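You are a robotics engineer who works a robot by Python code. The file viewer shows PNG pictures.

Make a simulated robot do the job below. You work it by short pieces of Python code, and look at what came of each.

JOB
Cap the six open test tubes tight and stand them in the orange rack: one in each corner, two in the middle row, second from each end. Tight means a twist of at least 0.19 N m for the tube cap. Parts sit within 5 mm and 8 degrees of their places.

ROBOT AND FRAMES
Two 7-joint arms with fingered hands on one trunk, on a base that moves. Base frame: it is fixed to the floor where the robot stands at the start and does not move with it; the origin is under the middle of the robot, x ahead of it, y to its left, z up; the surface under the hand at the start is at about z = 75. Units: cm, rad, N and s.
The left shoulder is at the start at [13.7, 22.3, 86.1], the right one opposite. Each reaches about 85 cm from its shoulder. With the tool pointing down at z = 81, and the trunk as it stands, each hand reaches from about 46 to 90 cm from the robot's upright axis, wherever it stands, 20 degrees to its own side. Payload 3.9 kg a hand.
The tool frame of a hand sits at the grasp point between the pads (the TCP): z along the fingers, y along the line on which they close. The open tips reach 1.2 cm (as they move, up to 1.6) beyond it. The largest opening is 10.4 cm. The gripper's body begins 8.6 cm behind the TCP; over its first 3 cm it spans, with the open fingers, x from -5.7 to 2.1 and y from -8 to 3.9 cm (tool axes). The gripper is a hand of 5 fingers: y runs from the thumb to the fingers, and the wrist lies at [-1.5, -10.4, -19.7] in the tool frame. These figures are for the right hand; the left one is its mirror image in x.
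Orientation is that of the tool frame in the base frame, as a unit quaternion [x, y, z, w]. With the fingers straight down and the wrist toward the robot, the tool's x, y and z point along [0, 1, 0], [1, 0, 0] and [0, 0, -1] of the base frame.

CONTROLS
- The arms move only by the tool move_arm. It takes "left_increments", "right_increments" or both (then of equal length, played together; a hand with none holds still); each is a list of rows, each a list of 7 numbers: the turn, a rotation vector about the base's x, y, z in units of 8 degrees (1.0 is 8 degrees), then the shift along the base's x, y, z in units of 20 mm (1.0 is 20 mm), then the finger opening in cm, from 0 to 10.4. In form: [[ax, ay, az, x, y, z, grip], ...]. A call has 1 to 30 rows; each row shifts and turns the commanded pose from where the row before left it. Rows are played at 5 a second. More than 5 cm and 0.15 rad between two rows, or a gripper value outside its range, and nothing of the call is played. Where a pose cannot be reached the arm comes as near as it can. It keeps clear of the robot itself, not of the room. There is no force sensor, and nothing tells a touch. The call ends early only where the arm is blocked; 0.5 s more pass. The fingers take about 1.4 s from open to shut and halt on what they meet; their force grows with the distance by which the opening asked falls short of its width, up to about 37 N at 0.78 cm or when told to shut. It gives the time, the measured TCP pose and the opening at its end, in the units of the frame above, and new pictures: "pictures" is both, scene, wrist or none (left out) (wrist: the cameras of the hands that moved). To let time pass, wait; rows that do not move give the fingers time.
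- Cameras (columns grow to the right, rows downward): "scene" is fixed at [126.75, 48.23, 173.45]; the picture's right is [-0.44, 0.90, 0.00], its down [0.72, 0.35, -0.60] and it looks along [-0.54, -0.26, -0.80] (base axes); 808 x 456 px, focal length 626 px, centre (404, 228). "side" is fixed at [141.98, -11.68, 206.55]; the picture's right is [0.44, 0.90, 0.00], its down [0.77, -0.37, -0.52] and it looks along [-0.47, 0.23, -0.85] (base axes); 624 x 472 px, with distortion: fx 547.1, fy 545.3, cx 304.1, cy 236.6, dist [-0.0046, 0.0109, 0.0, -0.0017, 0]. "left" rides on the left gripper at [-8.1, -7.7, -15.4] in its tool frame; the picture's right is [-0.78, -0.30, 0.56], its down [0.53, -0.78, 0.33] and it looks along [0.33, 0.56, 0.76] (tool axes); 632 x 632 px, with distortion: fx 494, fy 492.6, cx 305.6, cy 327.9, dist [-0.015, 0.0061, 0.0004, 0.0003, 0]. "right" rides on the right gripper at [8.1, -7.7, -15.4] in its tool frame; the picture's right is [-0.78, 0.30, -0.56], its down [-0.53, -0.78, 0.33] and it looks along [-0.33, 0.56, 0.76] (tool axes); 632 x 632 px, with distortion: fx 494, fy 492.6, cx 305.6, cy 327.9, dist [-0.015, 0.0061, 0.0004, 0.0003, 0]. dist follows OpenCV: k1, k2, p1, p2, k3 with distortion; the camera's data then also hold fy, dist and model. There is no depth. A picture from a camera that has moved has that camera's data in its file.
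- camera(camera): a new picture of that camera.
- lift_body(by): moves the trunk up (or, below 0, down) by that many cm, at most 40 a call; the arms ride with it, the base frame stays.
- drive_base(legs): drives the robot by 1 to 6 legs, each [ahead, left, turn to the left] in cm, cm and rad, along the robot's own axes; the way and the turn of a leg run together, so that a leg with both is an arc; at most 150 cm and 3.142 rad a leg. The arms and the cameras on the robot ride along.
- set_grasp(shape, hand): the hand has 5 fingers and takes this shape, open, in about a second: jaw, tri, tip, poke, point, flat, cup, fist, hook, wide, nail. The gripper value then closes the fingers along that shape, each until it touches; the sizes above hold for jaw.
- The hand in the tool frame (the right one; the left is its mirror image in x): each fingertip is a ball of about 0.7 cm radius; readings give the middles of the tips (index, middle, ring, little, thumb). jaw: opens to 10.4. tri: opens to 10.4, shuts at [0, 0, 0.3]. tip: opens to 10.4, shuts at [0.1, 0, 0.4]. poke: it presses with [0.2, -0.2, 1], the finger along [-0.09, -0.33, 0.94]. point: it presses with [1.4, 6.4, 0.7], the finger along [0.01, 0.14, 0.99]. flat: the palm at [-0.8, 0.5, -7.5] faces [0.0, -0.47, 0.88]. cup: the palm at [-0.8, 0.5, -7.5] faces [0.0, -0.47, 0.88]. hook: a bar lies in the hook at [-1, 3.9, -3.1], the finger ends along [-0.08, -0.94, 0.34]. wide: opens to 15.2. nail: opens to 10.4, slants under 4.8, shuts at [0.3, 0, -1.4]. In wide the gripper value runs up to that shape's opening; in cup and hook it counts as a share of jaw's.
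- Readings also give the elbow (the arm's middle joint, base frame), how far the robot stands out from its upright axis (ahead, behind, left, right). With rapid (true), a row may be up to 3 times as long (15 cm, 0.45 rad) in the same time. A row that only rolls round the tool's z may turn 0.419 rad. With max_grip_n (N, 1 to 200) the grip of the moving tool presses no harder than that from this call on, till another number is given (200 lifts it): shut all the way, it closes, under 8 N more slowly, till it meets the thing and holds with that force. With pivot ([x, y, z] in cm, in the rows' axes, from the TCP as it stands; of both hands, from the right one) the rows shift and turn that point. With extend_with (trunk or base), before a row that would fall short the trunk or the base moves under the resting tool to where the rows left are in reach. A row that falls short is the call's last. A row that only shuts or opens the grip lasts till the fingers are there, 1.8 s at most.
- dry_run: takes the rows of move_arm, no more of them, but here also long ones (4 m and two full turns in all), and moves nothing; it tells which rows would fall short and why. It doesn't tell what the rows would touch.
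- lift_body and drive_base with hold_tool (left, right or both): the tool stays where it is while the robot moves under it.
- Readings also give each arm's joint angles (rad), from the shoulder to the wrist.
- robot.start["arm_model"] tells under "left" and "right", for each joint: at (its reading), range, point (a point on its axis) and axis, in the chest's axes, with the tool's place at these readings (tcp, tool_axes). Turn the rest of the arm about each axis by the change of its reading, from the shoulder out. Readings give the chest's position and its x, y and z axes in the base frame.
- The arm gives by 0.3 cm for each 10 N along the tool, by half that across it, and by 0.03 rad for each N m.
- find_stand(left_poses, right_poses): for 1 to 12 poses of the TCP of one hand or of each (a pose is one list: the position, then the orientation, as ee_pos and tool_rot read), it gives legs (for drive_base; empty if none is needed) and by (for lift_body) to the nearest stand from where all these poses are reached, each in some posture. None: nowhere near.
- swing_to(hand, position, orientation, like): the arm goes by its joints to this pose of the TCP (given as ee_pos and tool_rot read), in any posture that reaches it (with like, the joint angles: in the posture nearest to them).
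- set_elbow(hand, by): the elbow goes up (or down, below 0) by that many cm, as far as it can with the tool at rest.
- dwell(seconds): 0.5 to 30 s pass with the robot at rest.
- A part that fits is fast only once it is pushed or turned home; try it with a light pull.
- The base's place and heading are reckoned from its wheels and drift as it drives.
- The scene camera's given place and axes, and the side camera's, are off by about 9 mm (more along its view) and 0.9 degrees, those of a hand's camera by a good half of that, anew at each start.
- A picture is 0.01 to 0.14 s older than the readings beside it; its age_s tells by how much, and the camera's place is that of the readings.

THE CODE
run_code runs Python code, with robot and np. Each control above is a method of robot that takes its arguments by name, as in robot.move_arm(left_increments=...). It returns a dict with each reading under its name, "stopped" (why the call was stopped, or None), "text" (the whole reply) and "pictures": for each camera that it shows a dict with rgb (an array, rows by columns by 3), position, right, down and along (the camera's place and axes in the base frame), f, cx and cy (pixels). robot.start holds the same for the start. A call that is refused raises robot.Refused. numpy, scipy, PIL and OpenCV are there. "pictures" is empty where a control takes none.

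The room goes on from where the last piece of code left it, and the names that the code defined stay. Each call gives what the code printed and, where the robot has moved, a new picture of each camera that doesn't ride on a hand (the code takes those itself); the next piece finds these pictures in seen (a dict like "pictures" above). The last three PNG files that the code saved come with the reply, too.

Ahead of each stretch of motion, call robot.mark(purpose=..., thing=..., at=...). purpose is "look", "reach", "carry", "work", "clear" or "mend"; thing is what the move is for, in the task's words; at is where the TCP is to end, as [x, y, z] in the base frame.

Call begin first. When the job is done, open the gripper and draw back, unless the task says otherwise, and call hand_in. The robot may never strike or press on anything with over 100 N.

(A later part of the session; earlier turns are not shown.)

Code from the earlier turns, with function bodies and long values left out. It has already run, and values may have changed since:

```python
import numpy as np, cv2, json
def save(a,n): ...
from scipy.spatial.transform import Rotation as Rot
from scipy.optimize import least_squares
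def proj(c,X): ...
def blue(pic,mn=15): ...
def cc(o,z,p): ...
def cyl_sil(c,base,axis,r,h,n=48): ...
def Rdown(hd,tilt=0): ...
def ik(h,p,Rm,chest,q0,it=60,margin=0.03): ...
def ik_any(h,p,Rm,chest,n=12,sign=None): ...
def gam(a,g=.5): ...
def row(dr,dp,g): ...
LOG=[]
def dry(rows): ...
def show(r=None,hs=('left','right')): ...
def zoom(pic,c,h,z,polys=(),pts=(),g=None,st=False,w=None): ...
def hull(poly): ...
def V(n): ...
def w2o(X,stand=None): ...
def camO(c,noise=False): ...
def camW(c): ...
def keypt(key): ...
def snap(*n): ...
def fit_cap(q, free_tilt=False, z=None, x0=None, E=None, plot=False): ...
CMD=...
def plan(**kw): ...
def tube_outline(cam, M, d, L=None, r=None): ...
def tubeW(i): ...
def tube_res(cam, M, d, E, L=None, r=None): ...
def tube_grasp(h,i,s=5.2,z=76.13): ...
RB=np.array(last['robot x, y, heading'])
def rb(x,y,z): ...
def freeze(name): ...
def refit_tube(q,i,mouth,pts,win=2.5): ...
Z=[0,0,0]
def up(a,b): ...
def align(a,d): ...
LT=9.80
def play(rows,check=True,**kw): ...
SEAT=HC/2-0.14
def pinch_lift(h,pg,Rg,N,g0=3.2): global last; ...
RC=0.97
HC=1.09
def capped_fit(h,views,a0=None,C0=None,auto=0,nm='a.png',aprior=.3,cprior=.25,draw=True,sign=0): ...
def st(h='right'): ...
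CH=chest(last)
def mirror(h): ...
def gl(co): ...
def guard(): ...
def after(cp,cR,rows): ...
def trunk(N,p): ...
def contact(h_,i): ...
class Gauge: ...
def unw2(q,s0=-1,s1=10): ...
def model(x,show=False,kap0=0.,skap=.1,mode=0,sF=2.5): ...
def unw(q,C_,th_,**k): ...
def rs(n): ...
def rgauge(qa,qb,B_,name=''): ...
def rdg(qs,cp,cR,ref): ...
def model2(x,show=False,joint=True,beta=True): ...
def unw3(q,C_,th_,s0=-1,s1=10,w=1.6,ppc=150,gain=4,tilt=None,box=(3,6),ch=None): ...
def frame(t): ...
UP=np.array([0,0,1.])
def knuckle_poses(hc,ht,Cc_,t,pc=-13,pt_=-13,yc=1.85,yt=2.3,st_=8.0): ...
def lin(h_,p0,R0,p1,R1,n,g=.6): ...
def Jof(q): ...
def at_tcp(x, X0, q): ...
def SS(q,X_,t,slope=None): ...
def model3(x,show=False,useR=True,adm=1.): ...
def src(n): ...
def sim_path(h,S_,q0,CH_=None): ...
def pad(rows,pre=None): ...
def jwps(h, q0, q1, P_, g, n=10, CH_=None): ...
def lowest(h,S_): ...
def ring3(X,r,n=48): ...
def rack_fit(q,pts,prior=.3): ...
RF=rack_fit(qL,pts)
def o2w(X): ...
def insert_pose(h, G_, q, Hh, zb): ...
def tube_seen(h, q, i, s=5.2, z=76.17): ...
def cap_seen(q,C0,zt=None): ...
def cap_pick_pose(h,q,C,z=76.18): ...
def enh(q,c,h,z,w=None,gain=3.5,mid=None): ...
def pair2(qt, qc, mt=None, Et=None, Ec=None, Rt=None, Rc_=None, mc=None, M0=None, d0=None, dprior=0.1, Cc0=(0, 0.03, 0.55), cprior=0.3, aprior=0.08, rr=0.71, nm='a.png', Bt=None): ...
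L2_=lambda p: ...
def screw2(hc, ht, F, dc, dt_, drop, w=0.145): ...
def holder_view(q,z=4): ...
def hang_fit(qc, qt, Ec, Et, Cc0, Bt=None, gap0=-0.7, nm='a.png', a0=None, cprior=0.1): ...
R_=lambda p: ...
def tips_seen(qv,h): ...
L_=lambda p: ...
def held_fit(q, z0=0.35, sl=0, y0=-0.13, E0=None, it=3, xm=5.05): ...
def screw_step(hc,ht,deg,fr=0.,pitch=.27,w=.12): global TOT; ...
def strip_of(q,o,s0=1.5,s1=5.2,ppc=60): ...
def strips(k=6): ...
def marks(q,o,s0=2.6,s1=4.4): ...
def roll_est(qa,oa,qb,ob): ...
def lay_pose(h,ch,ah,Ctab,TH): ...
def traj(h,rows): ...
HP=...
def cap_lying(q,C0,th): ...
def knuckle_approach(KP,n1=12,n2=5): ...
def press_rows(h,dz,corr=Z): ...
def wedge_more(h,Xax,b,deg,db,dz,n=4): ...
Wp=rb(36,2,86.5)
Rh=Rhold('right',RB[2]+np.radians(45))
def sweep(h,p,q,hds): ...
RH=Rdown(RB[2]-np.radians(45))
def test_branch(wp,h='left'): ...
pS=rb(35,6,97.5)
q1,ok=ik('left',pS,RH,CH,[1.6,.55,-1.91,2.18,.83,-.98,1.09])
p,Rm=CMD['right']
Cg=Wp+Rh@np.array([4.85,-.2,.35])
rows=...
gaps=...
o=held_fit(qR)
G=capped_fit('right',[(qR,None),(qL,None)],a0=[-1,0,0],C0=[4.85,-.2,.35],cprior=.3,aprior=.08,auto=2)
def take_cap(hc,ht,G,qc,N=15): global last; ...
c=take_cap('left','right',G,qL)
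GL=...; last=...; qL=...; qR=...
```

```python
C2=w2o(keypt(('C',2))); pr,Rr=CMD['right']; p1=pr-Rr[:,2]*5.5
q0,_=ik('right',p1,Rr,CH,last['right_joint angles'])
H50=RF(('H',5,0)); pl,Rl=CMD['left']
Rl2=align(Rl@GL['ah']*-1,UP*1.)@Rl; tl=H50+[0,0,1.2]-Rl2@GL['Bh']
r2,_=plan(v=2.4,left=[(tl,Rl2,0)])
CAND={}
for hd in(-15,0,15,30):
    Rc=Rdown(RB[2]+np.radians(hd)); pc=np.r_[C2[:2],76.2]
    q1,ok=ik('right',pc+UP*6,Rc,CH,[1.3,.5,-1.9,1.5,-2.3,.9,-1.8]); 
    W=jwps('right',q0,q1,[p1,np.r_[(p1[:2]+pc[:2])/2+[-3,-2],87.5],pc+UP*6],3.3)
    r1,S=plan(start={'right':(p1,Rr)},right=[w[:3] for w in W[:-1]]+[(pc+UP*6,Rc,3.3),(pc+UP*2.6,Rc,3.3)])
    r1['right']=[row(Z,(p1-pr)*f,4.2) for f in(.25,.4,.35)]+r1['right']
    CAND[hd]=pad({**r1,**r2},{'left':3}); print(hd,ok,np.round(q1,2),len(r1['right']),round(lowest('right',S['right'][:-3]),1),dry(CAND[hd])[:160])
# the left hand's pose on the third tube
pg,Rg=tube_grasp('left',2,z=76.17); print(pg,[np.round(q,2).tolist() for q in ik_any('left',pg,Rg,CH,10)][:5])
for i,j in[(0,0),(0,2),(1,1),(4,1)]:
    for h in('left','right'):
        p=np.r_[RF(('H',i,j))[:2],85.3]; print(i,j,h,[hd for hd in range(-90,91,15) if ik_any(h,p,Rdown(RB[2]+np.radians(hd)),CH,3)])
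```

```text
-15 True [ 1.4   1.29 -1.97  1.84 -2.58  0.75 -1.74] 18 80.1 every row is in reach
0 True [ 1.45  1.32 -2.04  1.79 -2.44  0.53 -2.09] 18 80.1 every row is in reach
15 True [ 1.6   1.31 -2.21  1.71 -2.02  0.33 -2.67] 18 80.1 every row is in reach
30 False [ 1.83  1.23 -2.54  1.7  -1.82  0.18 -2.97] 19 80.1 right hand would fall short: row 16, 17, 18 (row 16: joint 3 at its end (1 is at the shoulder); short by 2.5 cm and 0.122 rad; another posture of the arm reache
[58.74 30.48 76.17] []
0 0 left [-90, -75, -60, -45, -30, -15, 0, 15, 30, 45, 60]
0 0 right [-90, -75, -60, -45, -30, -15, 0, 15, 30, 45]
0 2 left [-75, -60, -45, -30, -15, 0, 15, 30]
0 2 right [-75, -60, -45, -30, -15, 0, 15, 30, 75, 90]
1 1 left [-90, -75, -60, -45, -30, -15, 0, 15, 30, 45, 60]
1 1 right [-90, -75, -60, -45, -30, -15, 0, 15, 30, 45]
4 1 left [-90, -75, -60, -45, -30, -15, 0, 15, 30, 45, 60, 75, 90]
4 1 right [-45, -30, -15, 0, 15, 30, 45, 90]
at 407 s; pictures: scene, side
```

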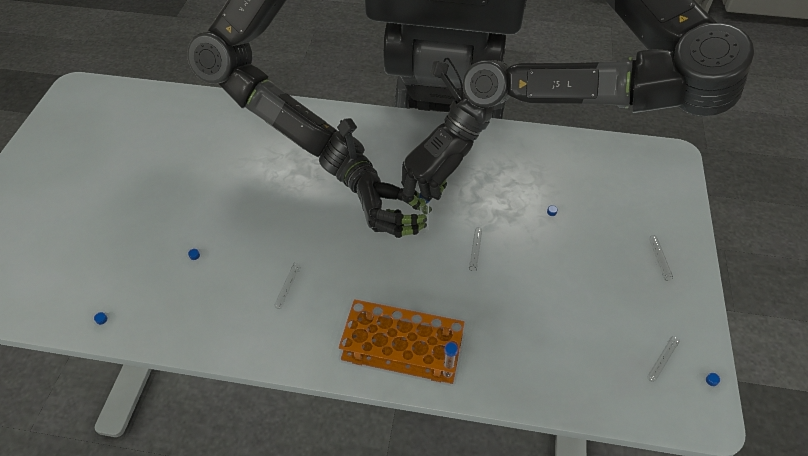

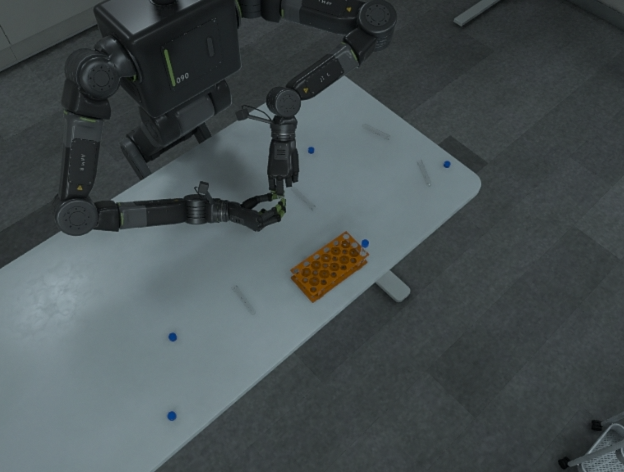

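```python
for i in(2,4,5):
    pg,Rg=tube_grasp('left',i,z=76.17)
    for seed in([1.3,.3,-1.98,1.75,-1.97,1.8,0],[1.6,0,-2.47,1.68,-1.6,1.3,.08],[1.3,.6,-2,1.6,-.6,.7,1.4],[1.1,.6,-1.86,1.55,2.2,-.64,-1.5],[1.2,.75,-1.9,2,.6,-1.7,2.8]):
        q,ok=ik('left',pg,Rg,CH,seed,it=100); print(i,ok,np.round(q,2))
print(tube_grasp('left',2)[1][:,1],V('T2'))
print(robot.find_stand(left_poses=[[float(v) for v in np.r_[tube_grasp('left',2)[0],Rot.from_matrix(tube_grasp('left',2)[1]).as_quat()]]])['text'])
```

```text
2 True [ 1.24  0.25 -1.99  1.7  -1.98  1.78  0.04]
2 True [ 1.59 -0.02 -2.47  1.7  -1.59  1.32  0.14]
2 True [ 1.49  0.09 -2.32  1.7  -1.72  1.48  0.12]
2 False [ 1.62 -0.06 -2.51  1.71  1.57 -1.27 -2.97]
2 False [ 1.    0.33 -1.68  1.69  0.9  -1.98  2.97]
4 True [ 1.39  1.15 -2.21  1.86 -2.22  1.43 -0.31]
4 True [ 1.58  1.07 -2.48  1.86 -2.15  1.33 -0.24]
4 True [ 1.56  1.08 -2.45  1.86 -2.16  1.34 -0.25]
4 False [ 1.52  0.97 -2.54  1.94  0.85 -1.4  -2.97]
4 True [ 1.13  1.21 -1.88  1.86  0.85 -1.52  2.75]
5 False [ 1.16  0.69 -1.55  0.46 -1.05  1.5   0.71]
5 False [ 1.36  0.62 -2.47  0.46 -0.23  1.38  0.55]
5 False [ 1.34  0.64 -2.34  0.46 -0.35  1.39  0.58]
5 False [ 1.28  0.67 -2.07  0.46  2.55 -1.41 -2.51]
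5 False [ 1.32  0.14  1.99  0.75 -1.45 -1.6   2.97]
[-0.25  0.97  0.  ] [59.09 30.42  0.26]
legs: []
by: -10.0
at 407 s; pictures: scene, side
```

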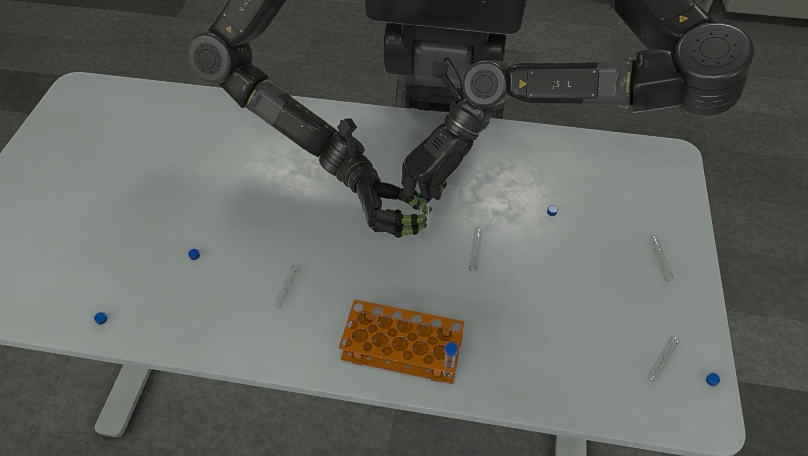

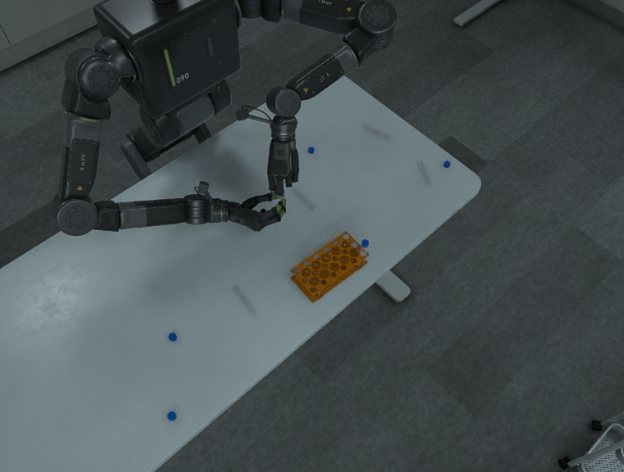

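```python
robot.mark(purpose='carry',thing='second tube to the near left corner of the rack',at=[float(v) for v in tl])
play({'right':[row(Z,Z,4.2)]},free=False)
rows=CAND[0]
play(rows); show()
qL,qR=snap('left','right')
cam=camO(qL)
GL2=capped_fit('left',[(qL,None)],a0=GL['ah'],C0=GL['Cc'],cprior=.1,aprior=.05,auto=0,draw=False)
pl_=[proj(cam,ring3(RF(('H',i,j)),.87)) for i in range(6) for j in range(3)]+[tube_outline(cam,GL2['C']+GL2['a']*SEAT,GL2['a'],L=LT,r=.78)[0]]
save(zoom(qL,(400,370),120,7,pl_,g=.7,w=115),'a.png')
```

```text
right err [-0.01 -0.05 -0.01] [-0.01  0.    0.  ]
   right err [0.02 0.08 0.06] [-0.01  0.   -0.  ]
   left err [-0.05 -0.01  0.02] [ 0.01  0.01 -0.  ]
t 413.5 stopped None chest [27.24, 9.7, 121.07]
left [78.22 34.16 90.77] x [0.51 0.86 0.01] z [ 0.02  0.   -1.  ] hd -30.4 w 1.21 
   q [1.625, 0.653, -1.962, 1.62, 1.37, -0.555, 0.304] elb [46.5, 57.46, 121.53] 
   tips [[-0.86, 1.04, 0.41], [0.89, 1.33, 0.23], [2.6, -0.42, -6.48], [3.66, -0.51, -7.1], [0.02, -1.39, 0.3]]
right [ 82.97 -17.73  78.86] x [-0.25  0.97 -0.  ] z [-0.   -0.01 -1.  ] hd 14.5 w 3.17 
   q [1.175, 1.29, -1.805, 1.73, -2.513, 0.51, -2.066] elb [54.38, -37.99, 116.19] 
   tips [[0.84, 2.2, 0.39], [-0.89, 2.4, 0.44], [-2.46, -0.65, -5.53], [-3.53, -0.85, -6.21], [0.05, -2.38, 0.26]]
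cap in hand [ 0.18  0.18 -0.08] axis in hand [0.02 0.   1.  ] sd [0.1  0.1  0.16 0.06 0.05] 
  C [78.55 34.21 90.89] a [-0.03 -0.02  1.  ] (2.1 deg off vertical) bottom [78.86 34.37 81.49] off [9.26] cost 50.2/60
at 413 s; pictures: scene, side, a.png
```

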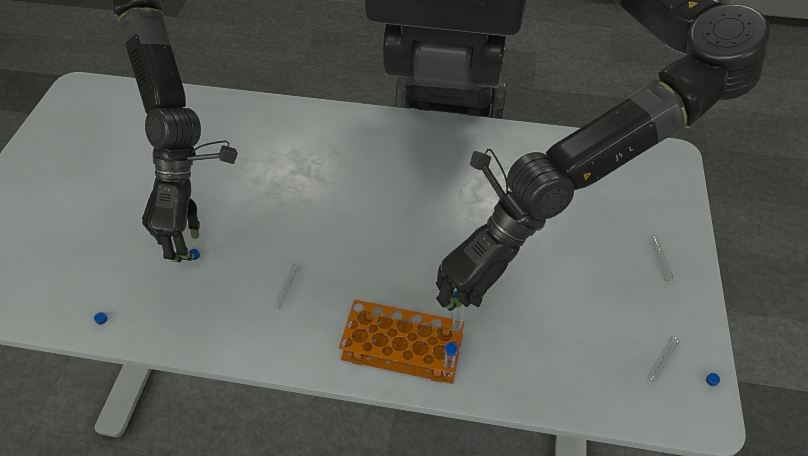

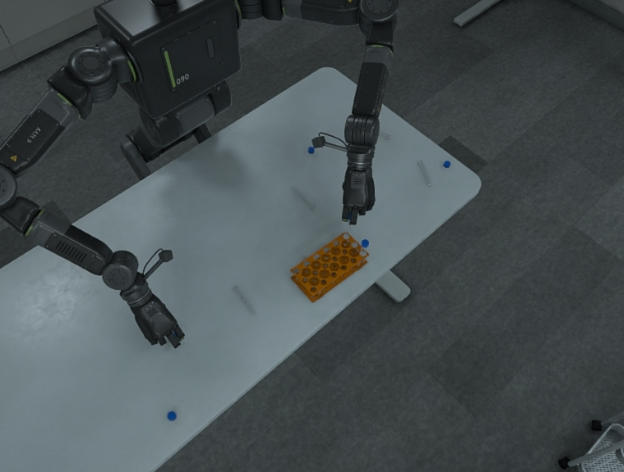

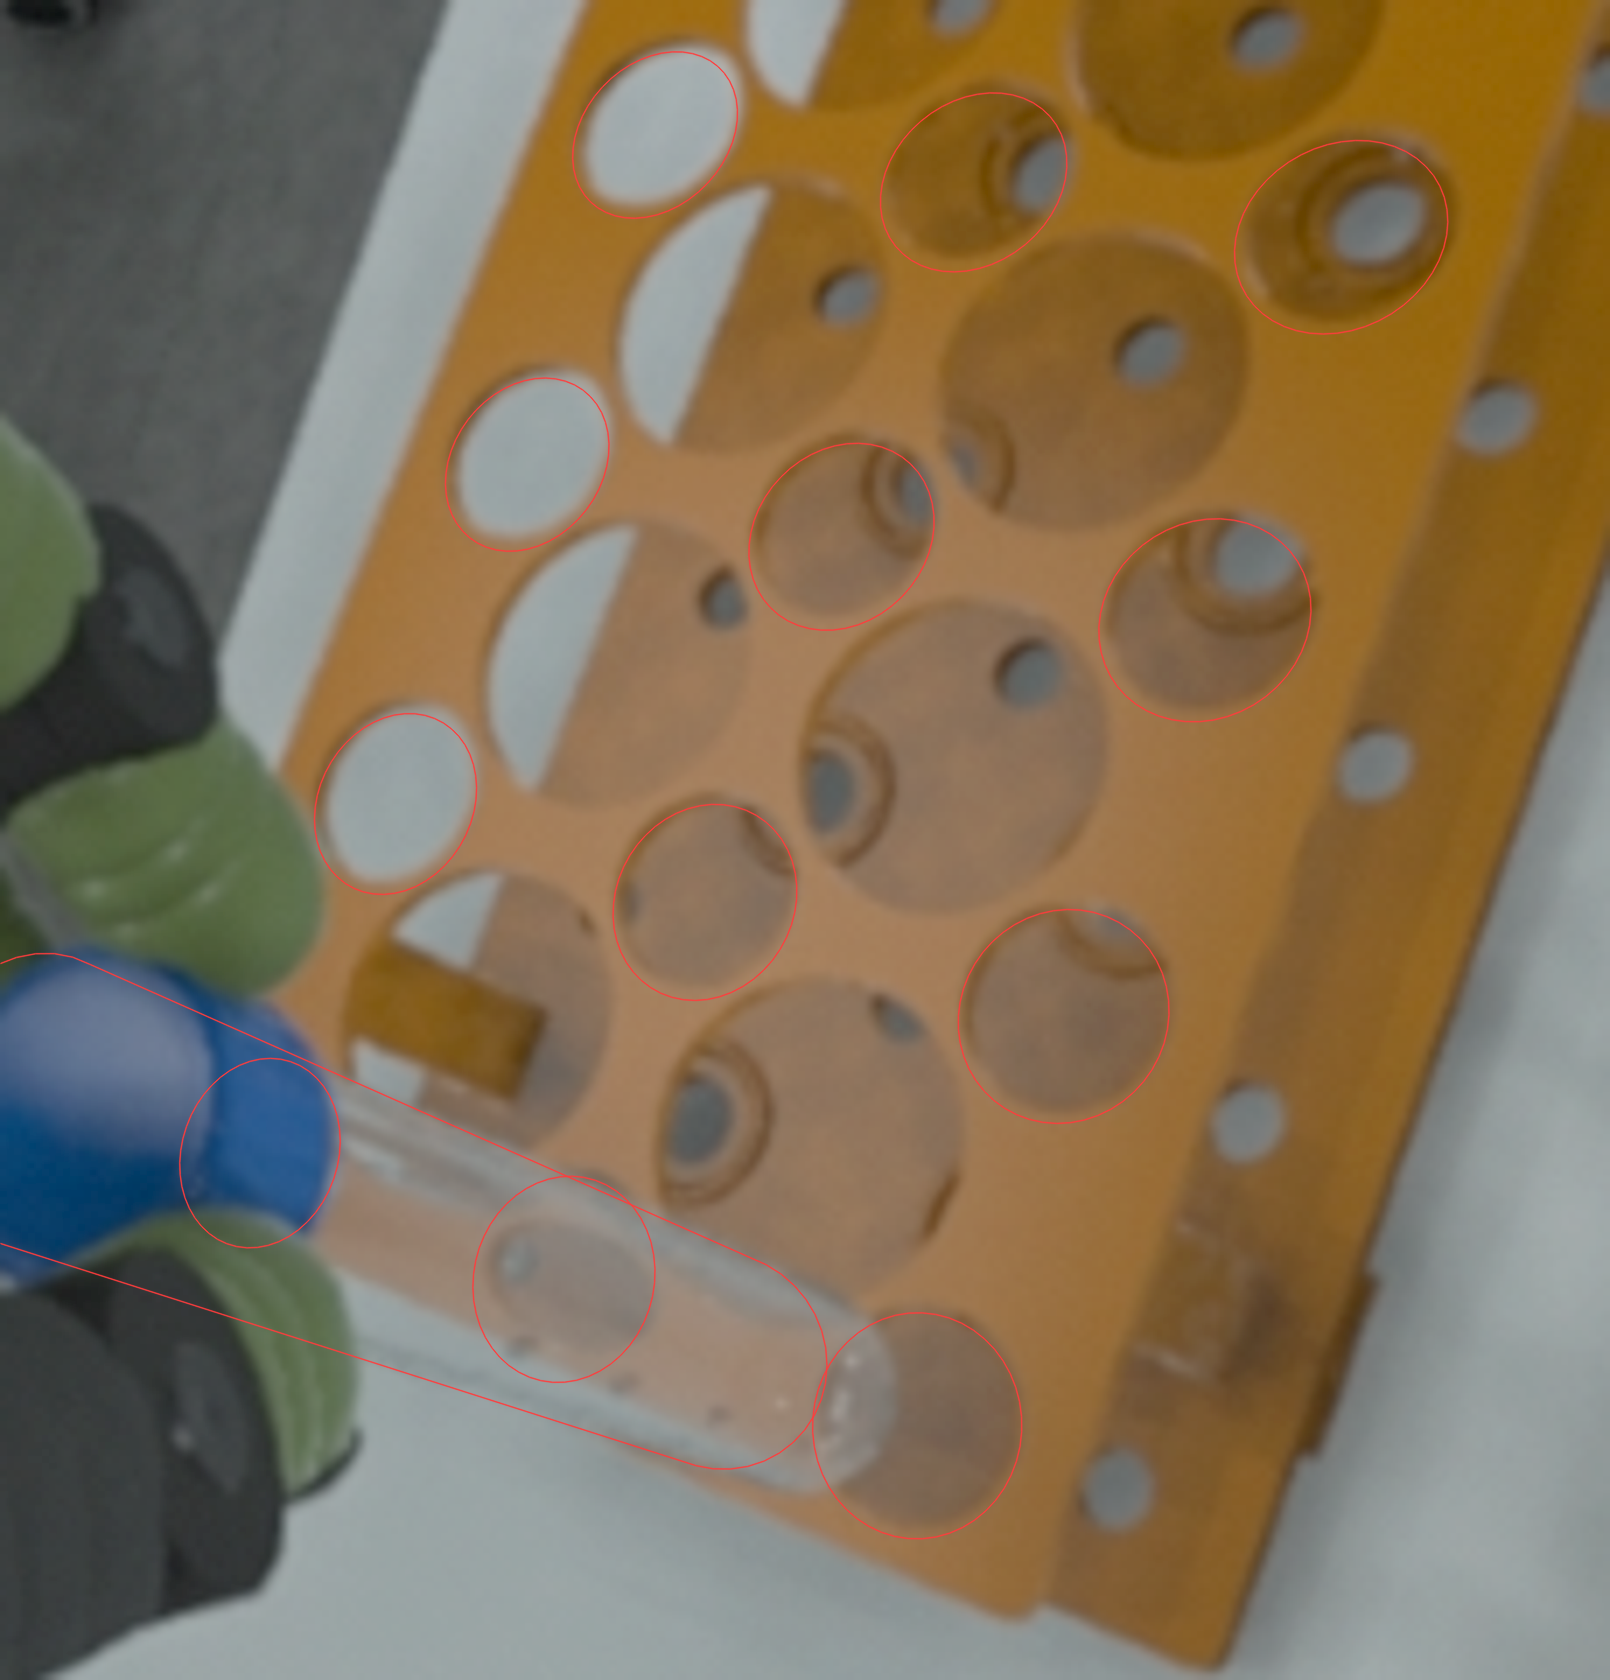

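```python
def hang1(q,E,Cc,ah0):
    cam=camO(q); p,Rm=q['tool']; C=p+Rm@Cc; a0=-Rm@ah0; E=np.array(E)
    s=least_squares(lambda x:np.r_[tube_res(cam,C+up(*x)*SEAT,up(*x),E,L=LT,r=.78)/.7,(x-a0[:2]/a0[2])/.1],a0[:2]/a0[2],loss='soft_l1'); a=up(*s.x)
    B=C+a*(SEAT-LT); print('axis',a,'bottom',B,'rms',s.fun.std()); return dict(C=C,a=a,B=B,Bh=Rm.T@(B-p),Cc=np.array(Cc),ah=-Rm.T@a)
o_=(285,250)
pts={('H',i,j):cc(o_,7,p) for (i,j),p in {(2,2):(658,127),(3,2):(531,456),(4,2):(398,796),(2,1):(979,174),(3,1):(846,529),(4,1):(707,894),(2,0):(1347,228),(3,0):(1210,612),(4,0):(1066,1011),(5,0):(918,1421)}.items()}
RF2=rack_fit(qL,pts); Hh=RF2(('H',5,0))
GL2=hang1(qL,[cc(o_,7,p) for p in[(345,1082),(540,1172),(800,1292),(870,1335),(897,1400),(875,1460),(820,1492),(600,1428),(400,1358)]],GL['Cc'],GL['ah'])
print('bottom - hole',GL2['B']-Hh)
Cs=cap_seen(qR,C2); pc,Rc=cap_pick_pose('right',qR,Cs); print(pc)
t1,R1=insert_pose('left',GL2,qL,Hh,Hh[2]+.55); t2=t1-[0,0,2.3]; pl,Rl=CMD['left']
r1,_=plan(v=.8,right=[(pc,Rc,3.3)])
if np.linalg.norm((GL2['B']-Hh)[:2])<.6:
    play(pad({'left':lin('left',pl,Rl,t1,R1,2,0)+[row(Z,(t2-t1)/4,0)]*4,**r1}),free=False); st('left')
    qL2,qR,qs=snap('left','right','scene'); cam=camO(qL2); cs=camO(qs)
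    Cn=qL2['tool'][0]+qL2['tool'][1]@GL2['Cc']; an=-qL2['tool'][1]@GL2['ah']
    im1=zoom(qL2,(370,440),55,7,[tube_outline(cam,Cn+an*SEAT,an,L=LT,r=.78)[0]]+[proj(cam,ring3(RF2(('H',i,j)),.87)) for i in(4,5) for j in(0,1)],g=.7,w=70)
    im2=zoom(qs,(450,340),35,11,[proj(cs,ring3(o2w(RF(('H',i,j))),.87)) for i in(4,5) for j in(0,1,2)],g=.7)
    save(np.hstack([im1,im2]),'a.png')
```

```text
rack shift [0.12 0.03 0.06 0.  ] rms px 0.11
axis [-0.01 -0.02  1.  ] bottom [78.51 34.35 80.98] rms 1.2214054072716107
bottom - hole [0.13 0.21 1.18]
cap [ 82.98 -17.82  75.59  -0.16] cost 1.6/71
[ 82.91 -17.9   76.18]
   left err [ 0.05  0.07 -0.08] [ 0.  0. -0.]
   right err [-0.06 -0.06  0.13] [-0.  0. -0.]
   left w 1.21 I [-0.86, 1.04, 0.41] M [0.89, 1.33, 0.23] T [0.02, -1.39, 0.3]
at 415 s; pictures: scene, side, a.png
```

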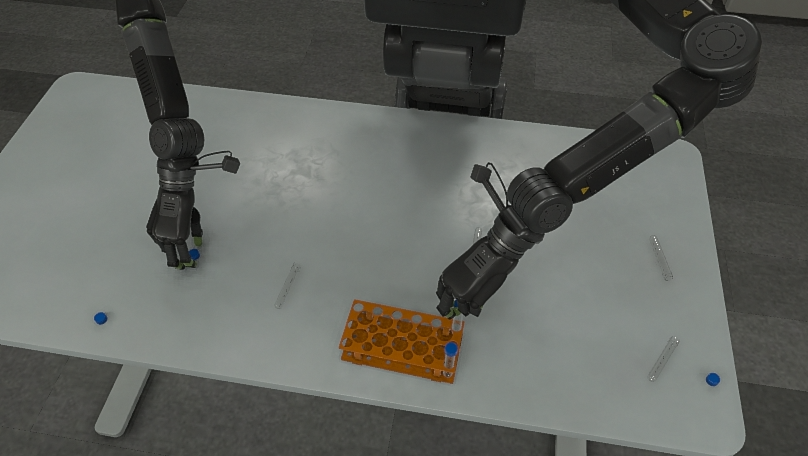

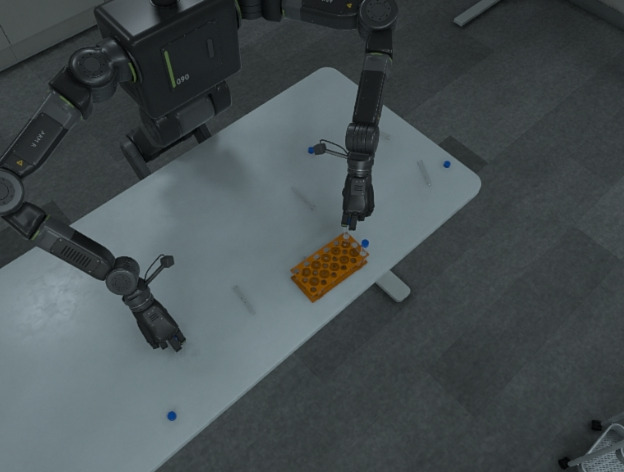

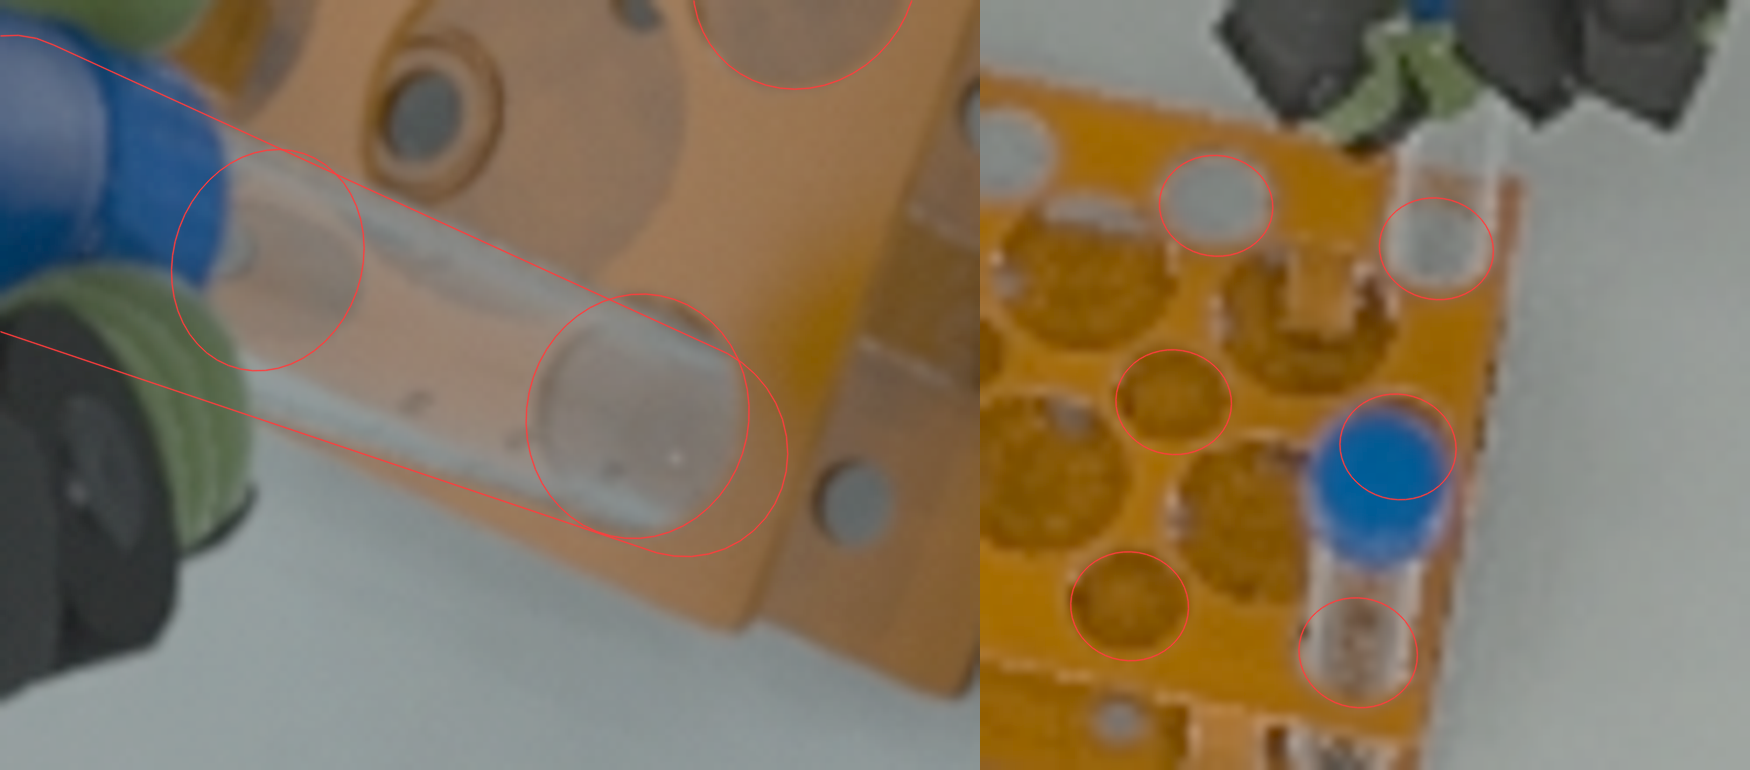

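```python
Bn=qL2['tool'][0]+qL2['tool'][1]@GL2['Bh']; dz=Bn[2]-75.52; print(Bn,dz)
play({'left':[row(Z,[0,0,-dz*f],0) for f in(.24,.28,.25,.15,.08)],'right':[row(Z,Z,0)]*5},free=False,max_grip_n=15); st('right')
robot.mark(purpose='clear',thing='let go of the second tube in the rack',at=[float(v) for v in CMD['left'][0]+[0,0,4]])
play({'left':[row(Z,Z,3.2)]},free=False); st('right')
play({'left':[row(Z,[0,0,z],3.2) for z in(.6,1.1,1.3,1.3)],'right':[row(Z,[0,0,z],0) for z in(.4,.8,1.,1.)]}); st('right')
qL,qR,qs=snap('left','right','scene'); freeze('C2')
cam=camO(qL); cs=camO(qs); Cn=np.r_[Hh[:2],84.84]
im1=zoom(qL,(370,440),70,5,[tube_outline(cam,Cn+UP*SEAT,UP,L=LT)[0],hull(cyl_sil(cam,Cn-UP*HC/2,UP,RC,HC))],g=.7,w=80)
im2=zoom(qs,(450,345),35,10,[tube_outline(cs,o2w(Cn+UP*SEAT),UP,L=LT)[0]],g=.7)
save(np.hstack([im1,im2,zoom(qR,(305,415),50,7,g=.7,w=35)]),'b.png')
print(fit_cap(qR,free_tilt=True)[:3])
print([ (r['time'],r['left_joint angles'],r['right_joint angles']) for r in LOG if abs(r['time']-46.9)<.1 or abs(r['time']-60.3)<.1])
```

```text
[78.42 34.26 78.02] 2.502830000223625
   left err [-0.03 -0.06  0.08] [ 0. -0.  0.]
   right err [-0.1  -0.04  0.03] [-0.  0. -0.]
   right w 1.18 I [0.9, 1.28, 0.34] M [-1.03, 1.19, 0.29] T [-0.05, -1.23, 0.29]
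   left err [-0.04 -0.11  0.1 ] [0. 0. 0.]
   right w 1.18 I [0.9, 1.28, 0.34] M [-1.03, 1.19, 0.29] T [-0.05, -1.23, 0.29]
   left err [-0.05  0.04 -0.01] [0.01 0.   0.  ]
   right err [-0.07  0.04 -0.03] [-0.  0. -0.]
   right w 1.18 I [0.9, 1.28, 0.34] M [-1.03, 1.19, 0.29] T [-0.05, -1.23, 0.29]
(array([-0.09,  0.19,  0.69,  0.06,  0.08]), array([0.04, 0.04, 0.07, 0.03, 0.03]), np.float64(0.47147606851475354))
[(46.9, [-0.173, 0.442, -0.504, 1.805, 2.424, -0.281, -0.588], [1.524, 0.578, -1.637, 2.073, -1.854, 0.88, -2.829]), (60.3, [-0.175, 0.436, -0.501, 1.794, 2.424, -0.29, -0.593], [1.396, 0.325, -1.625, 1.491, -1.056, 1.316, 1.717])]
at 420 s; pictures: scene, side, b.png
```

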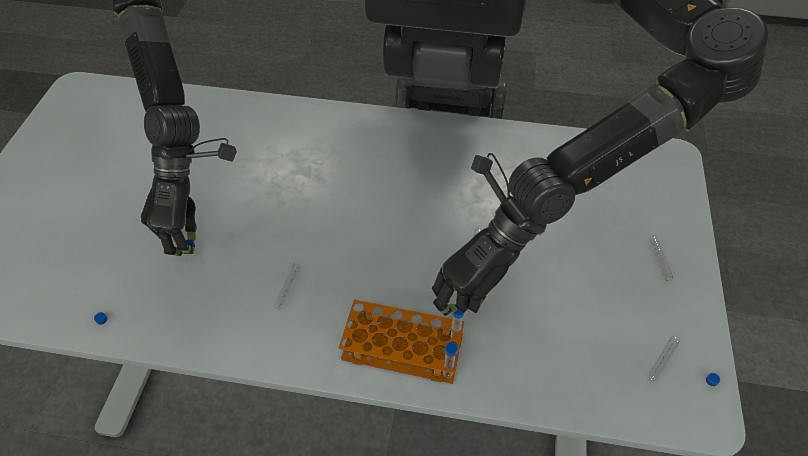

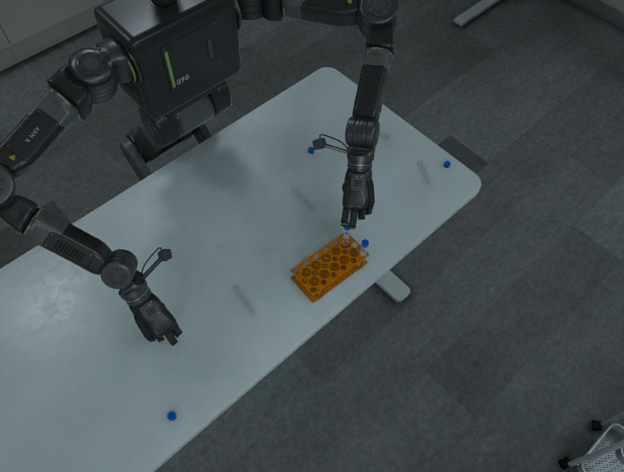

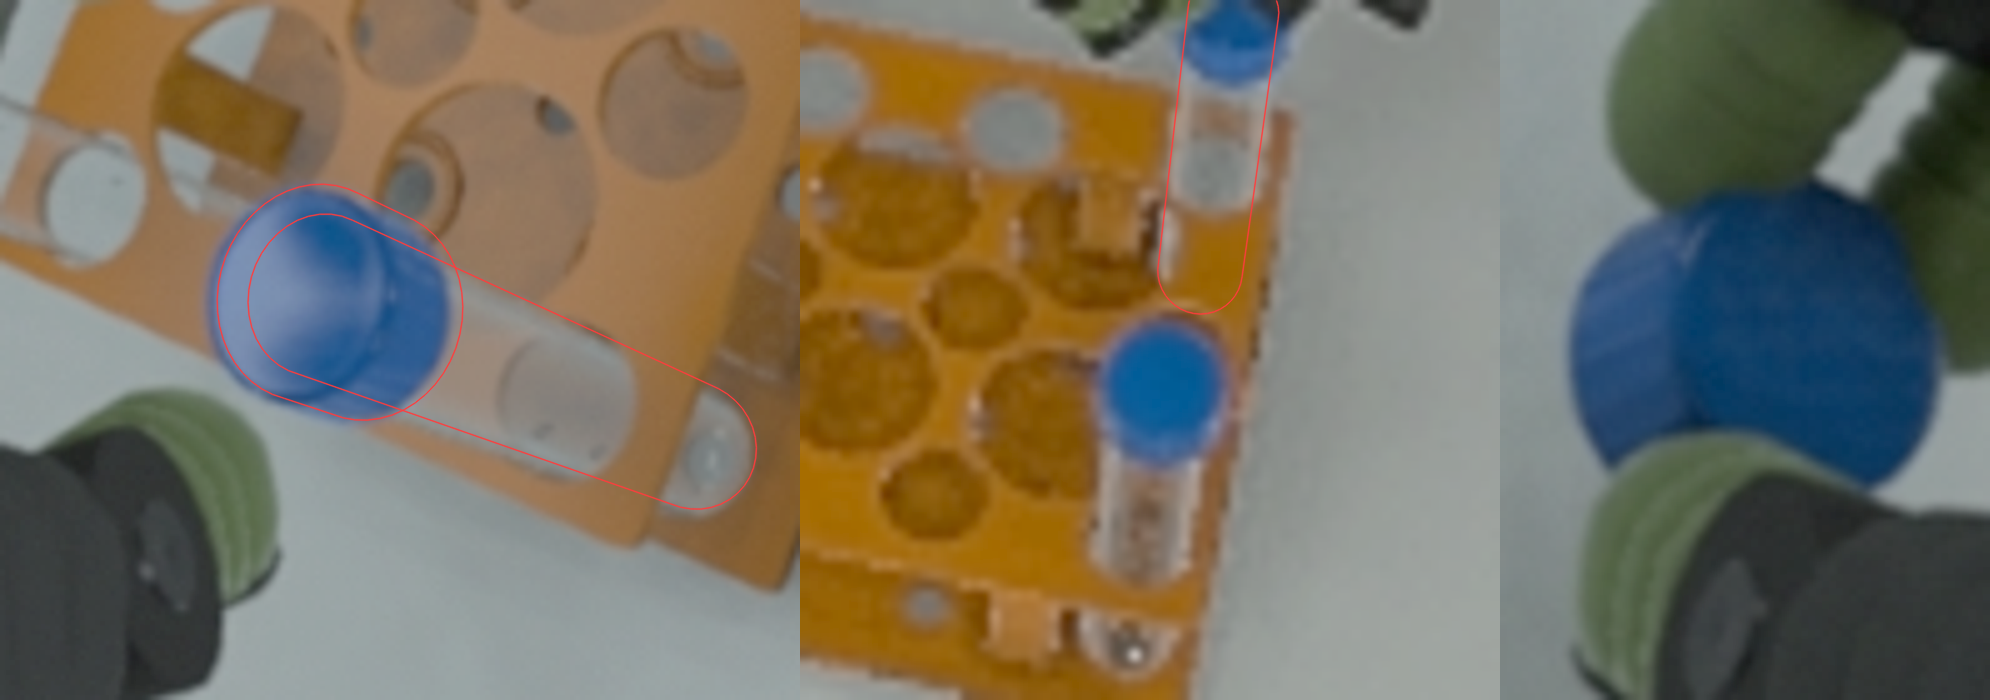

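```python
pg,Rg=tube_grasp('left',4,z=76.17); pl,Rl=CMD['left']; pr,Rr=CMD['right']
Rmid=Rdown(RB[2]+np.radians(15))
r2,S2=plan(left=[(pl+[-4,3,.5],Rdown(RB[2]-np.radians(30)),3.2),(np.r_[(pl[:2]+pg[:2])/2,87],Rdown(RB[2]+np.radians(35)),3.2),(pg+UP*6,Rg,3.2),(pg+UP*2.4,Rg,3.2)])
Wp=rb(36,2,86.5); RsR=Rdown(RB[2]+np.radians(70)); tw=Wp+[0,0,9.0]
r1,S1=plan(right=[(pr+[-3,4,8],Rdown(RB[2]+np.radians(8)),0),(np.r_[(pr[:2]+tw[:2])/2+[-2,0],93.5],Rdown(RB[2]+np.radians(30)),0),(tw,RsR,0)])
rows=pad({**r1,**r2}); print(len(r1['right']),len(r2['left']),dry(rows))
print(np.round(sim_path('left',S2['left']+[(pg,Rg)],last['left_joint angles'])[::4],2))
```

```text
15 22 every row is in reach
[[ 1.61  0.65 -1.98  1.59  1.41 -0.52  0.27  1.  ]
 [ 1.59  0.85 -1.96  1.91  0.83 -0.81  1.09  1.  ]
 [ 1.49  0.97 -1.92  2.09  0.61 -1.18  1.62  1.  ]
 [ 1.41  1.05 -1.9   2.15  0.61 -1.48  2.04  1.  ]
 [ 1.33  1.16 -1.88  2.13  0.71 -1.63  2.39  1.  ]
 [ 1.25  1.29 -1.86  2.01  0.88 -1.64  2.67  1.  ]]
at 420 s; pictures: scene, side
```

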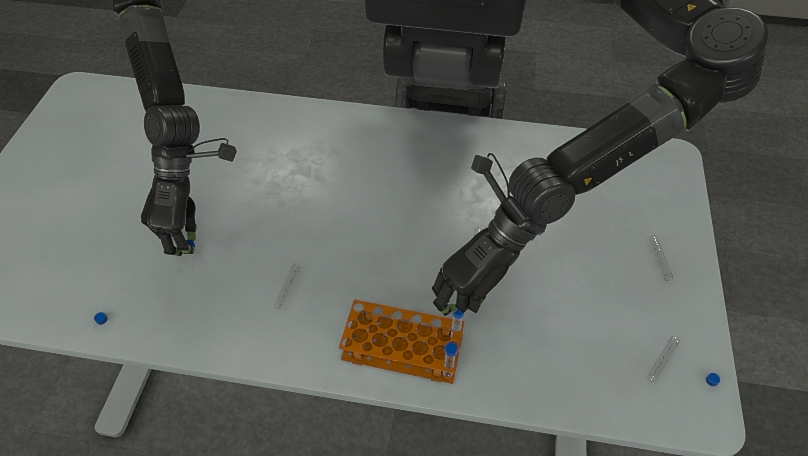

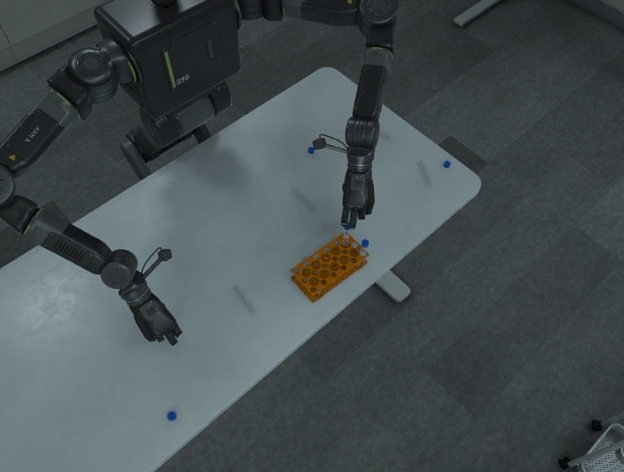

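```python
robot.mark(purpose='reach',thing='third test tube; the right hand brings its cap',at=[float(v) for v in pg])
play(rows); show()
qL,qR=snap('left','right')
save(zoom(qL,(360,415),90,5,tube_outline(camW(qL),*tubeW(4)),w=140,g=.7),'a.png')
print([np.round(b) for b in blue(qL)])
```

```text
right err [-0.07 -0.01 -0.03] [0. 0. 0.]
   left err [ 0.01  0.03 -0.02] [-0.01 -0.    0.01]
t 425.1 stopped None chest [27.13, 9.92, 121.19]
left [45.94 62.73 78.55] x [-0.87 -0.5   0.  ] z [ 0.   -0.01 -1.  ] hd 120.0 w 3.24 
   q [1.166, 1.246, -1.859, 1.927, 0.867, -1.578, 2.74] elb [27.75, 64.47, 115.71] 
   tips [[-0.97, 2.29, 0.41], [0.86, 2.38, 0.44], [2.5, -0.68, -5.54], [3.62, -0.87, -6.27], [-0.01, -2.38, 0.33]]
right [63.78 21.3  95.47] x [-1.    0.09  0.  ] z [-0.  0. -1.] hd 85.0 w 1.05 
   q [1.524, 0.592, -1.705, 2.086, -1.932, 0.831, -2.754] elb [68.34, -19.47, 119.15] 
   tips [[0.9, 1.18, 0.45], [-1.03, 1.19, 0.29], [-2.59, -0.39, -6.62], [-3.71, -0.65, -7.09], [-0.1, -1.44, 0.35]]
[]
at 425 s; pictures: scene, side, a.png
```

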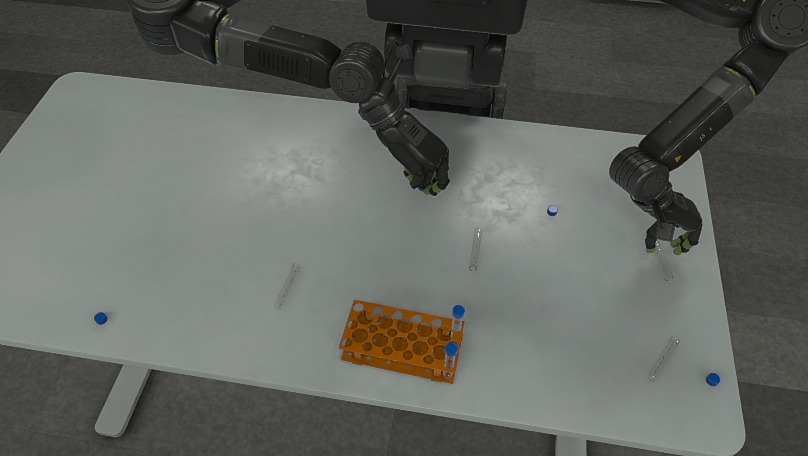

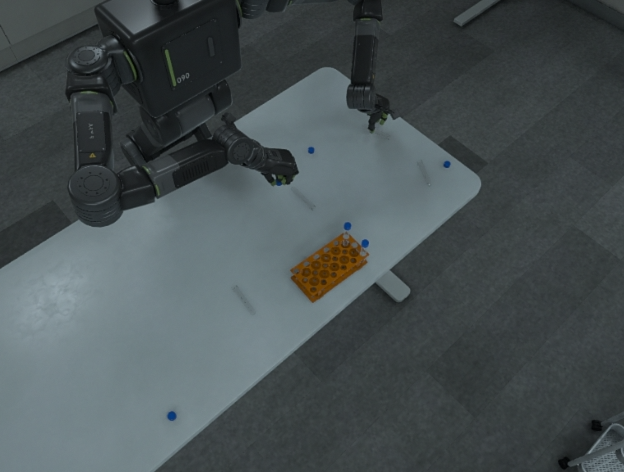

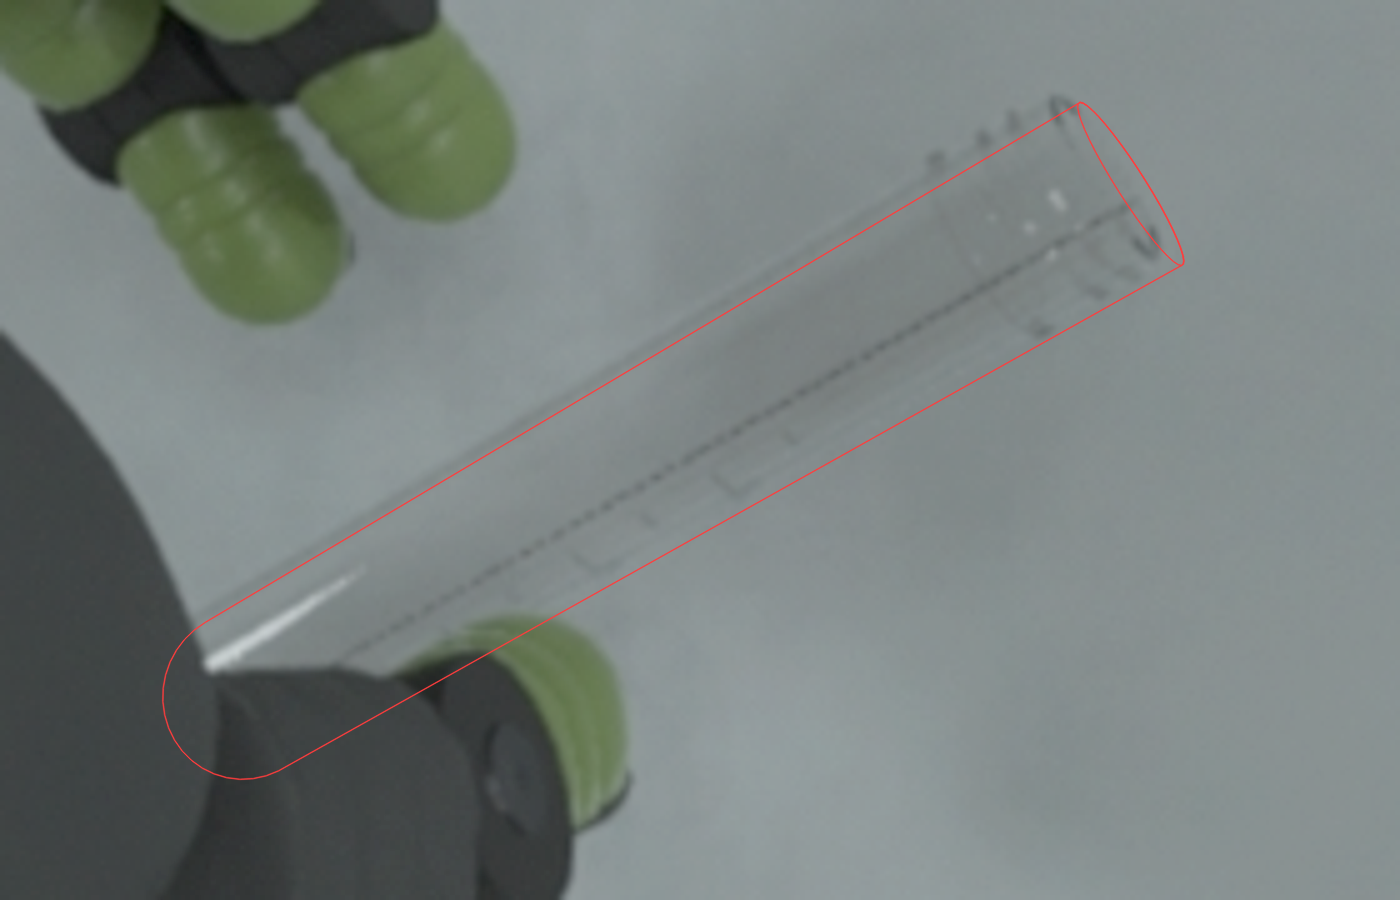

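```python
o_=(220,325)
E=refit_tube(qL,4,cc(o_,5,(1106,176)),[cc(o_,5,p) for p in[(300,550),(600,370),(850,220)]],win=1.5)
pg,Rg,X=tube_seen('left',qL,4); pg[2]=76.14; pg[:2]+=Rg[:2,1]*.08; print(pg,X,qL['tool'][0],CMD['left'][0])
qa,qb=pinch_lift('left',pg,Rg,9)
oa,ob_=held_fit(qa,z0=.45),held_fit(qb,z0=.45); print(oa['z'],ob_['z'],ob_['sl'])
save(np.hstack([oa['im'],ob_['im']]),'a.png')
```

```text
T4 [45.96 62.69  0.53] +- [0.12 0.11 0.  ]
[45.71 62.82 76.14] [45.73 62.74 75.87] [45.91 62.69 78.62] [45.93 62.71 78.56]
   left err [-0.03  0.02 -0.01] [ 0.  0. -0.]
   left err [ 0.03  0.02 -0.01] [ 0. -0. -0.]
   left err [-0.06 -0.04  0.08] [0. 0. 0.]
t 428.6 stopped None chest [27.12, 9.93, 121.19]
left [45.65 62.78 78.72] x [-0.87 -0.5  -0.  ] z [-0.  0. -1.] hd 120.0 w 0.84 
   q [1.15, 1.251, -1.841, 1.932, 0.859, -1.59, 2.74] elb [27.58, 64.81, 115.65] 
   tips [[-0.97, 0.93, 0.36], [0.88, 1.09, 0.38], [2.52, -0.62, -6.46], [3.58, -0.53, -7.05], [0.01, -1.64, 0.29]]
0.8661722763220382 0.7940382840789926 0.06952223558433814
at 429 s; pictures: scene, side, a.png
```

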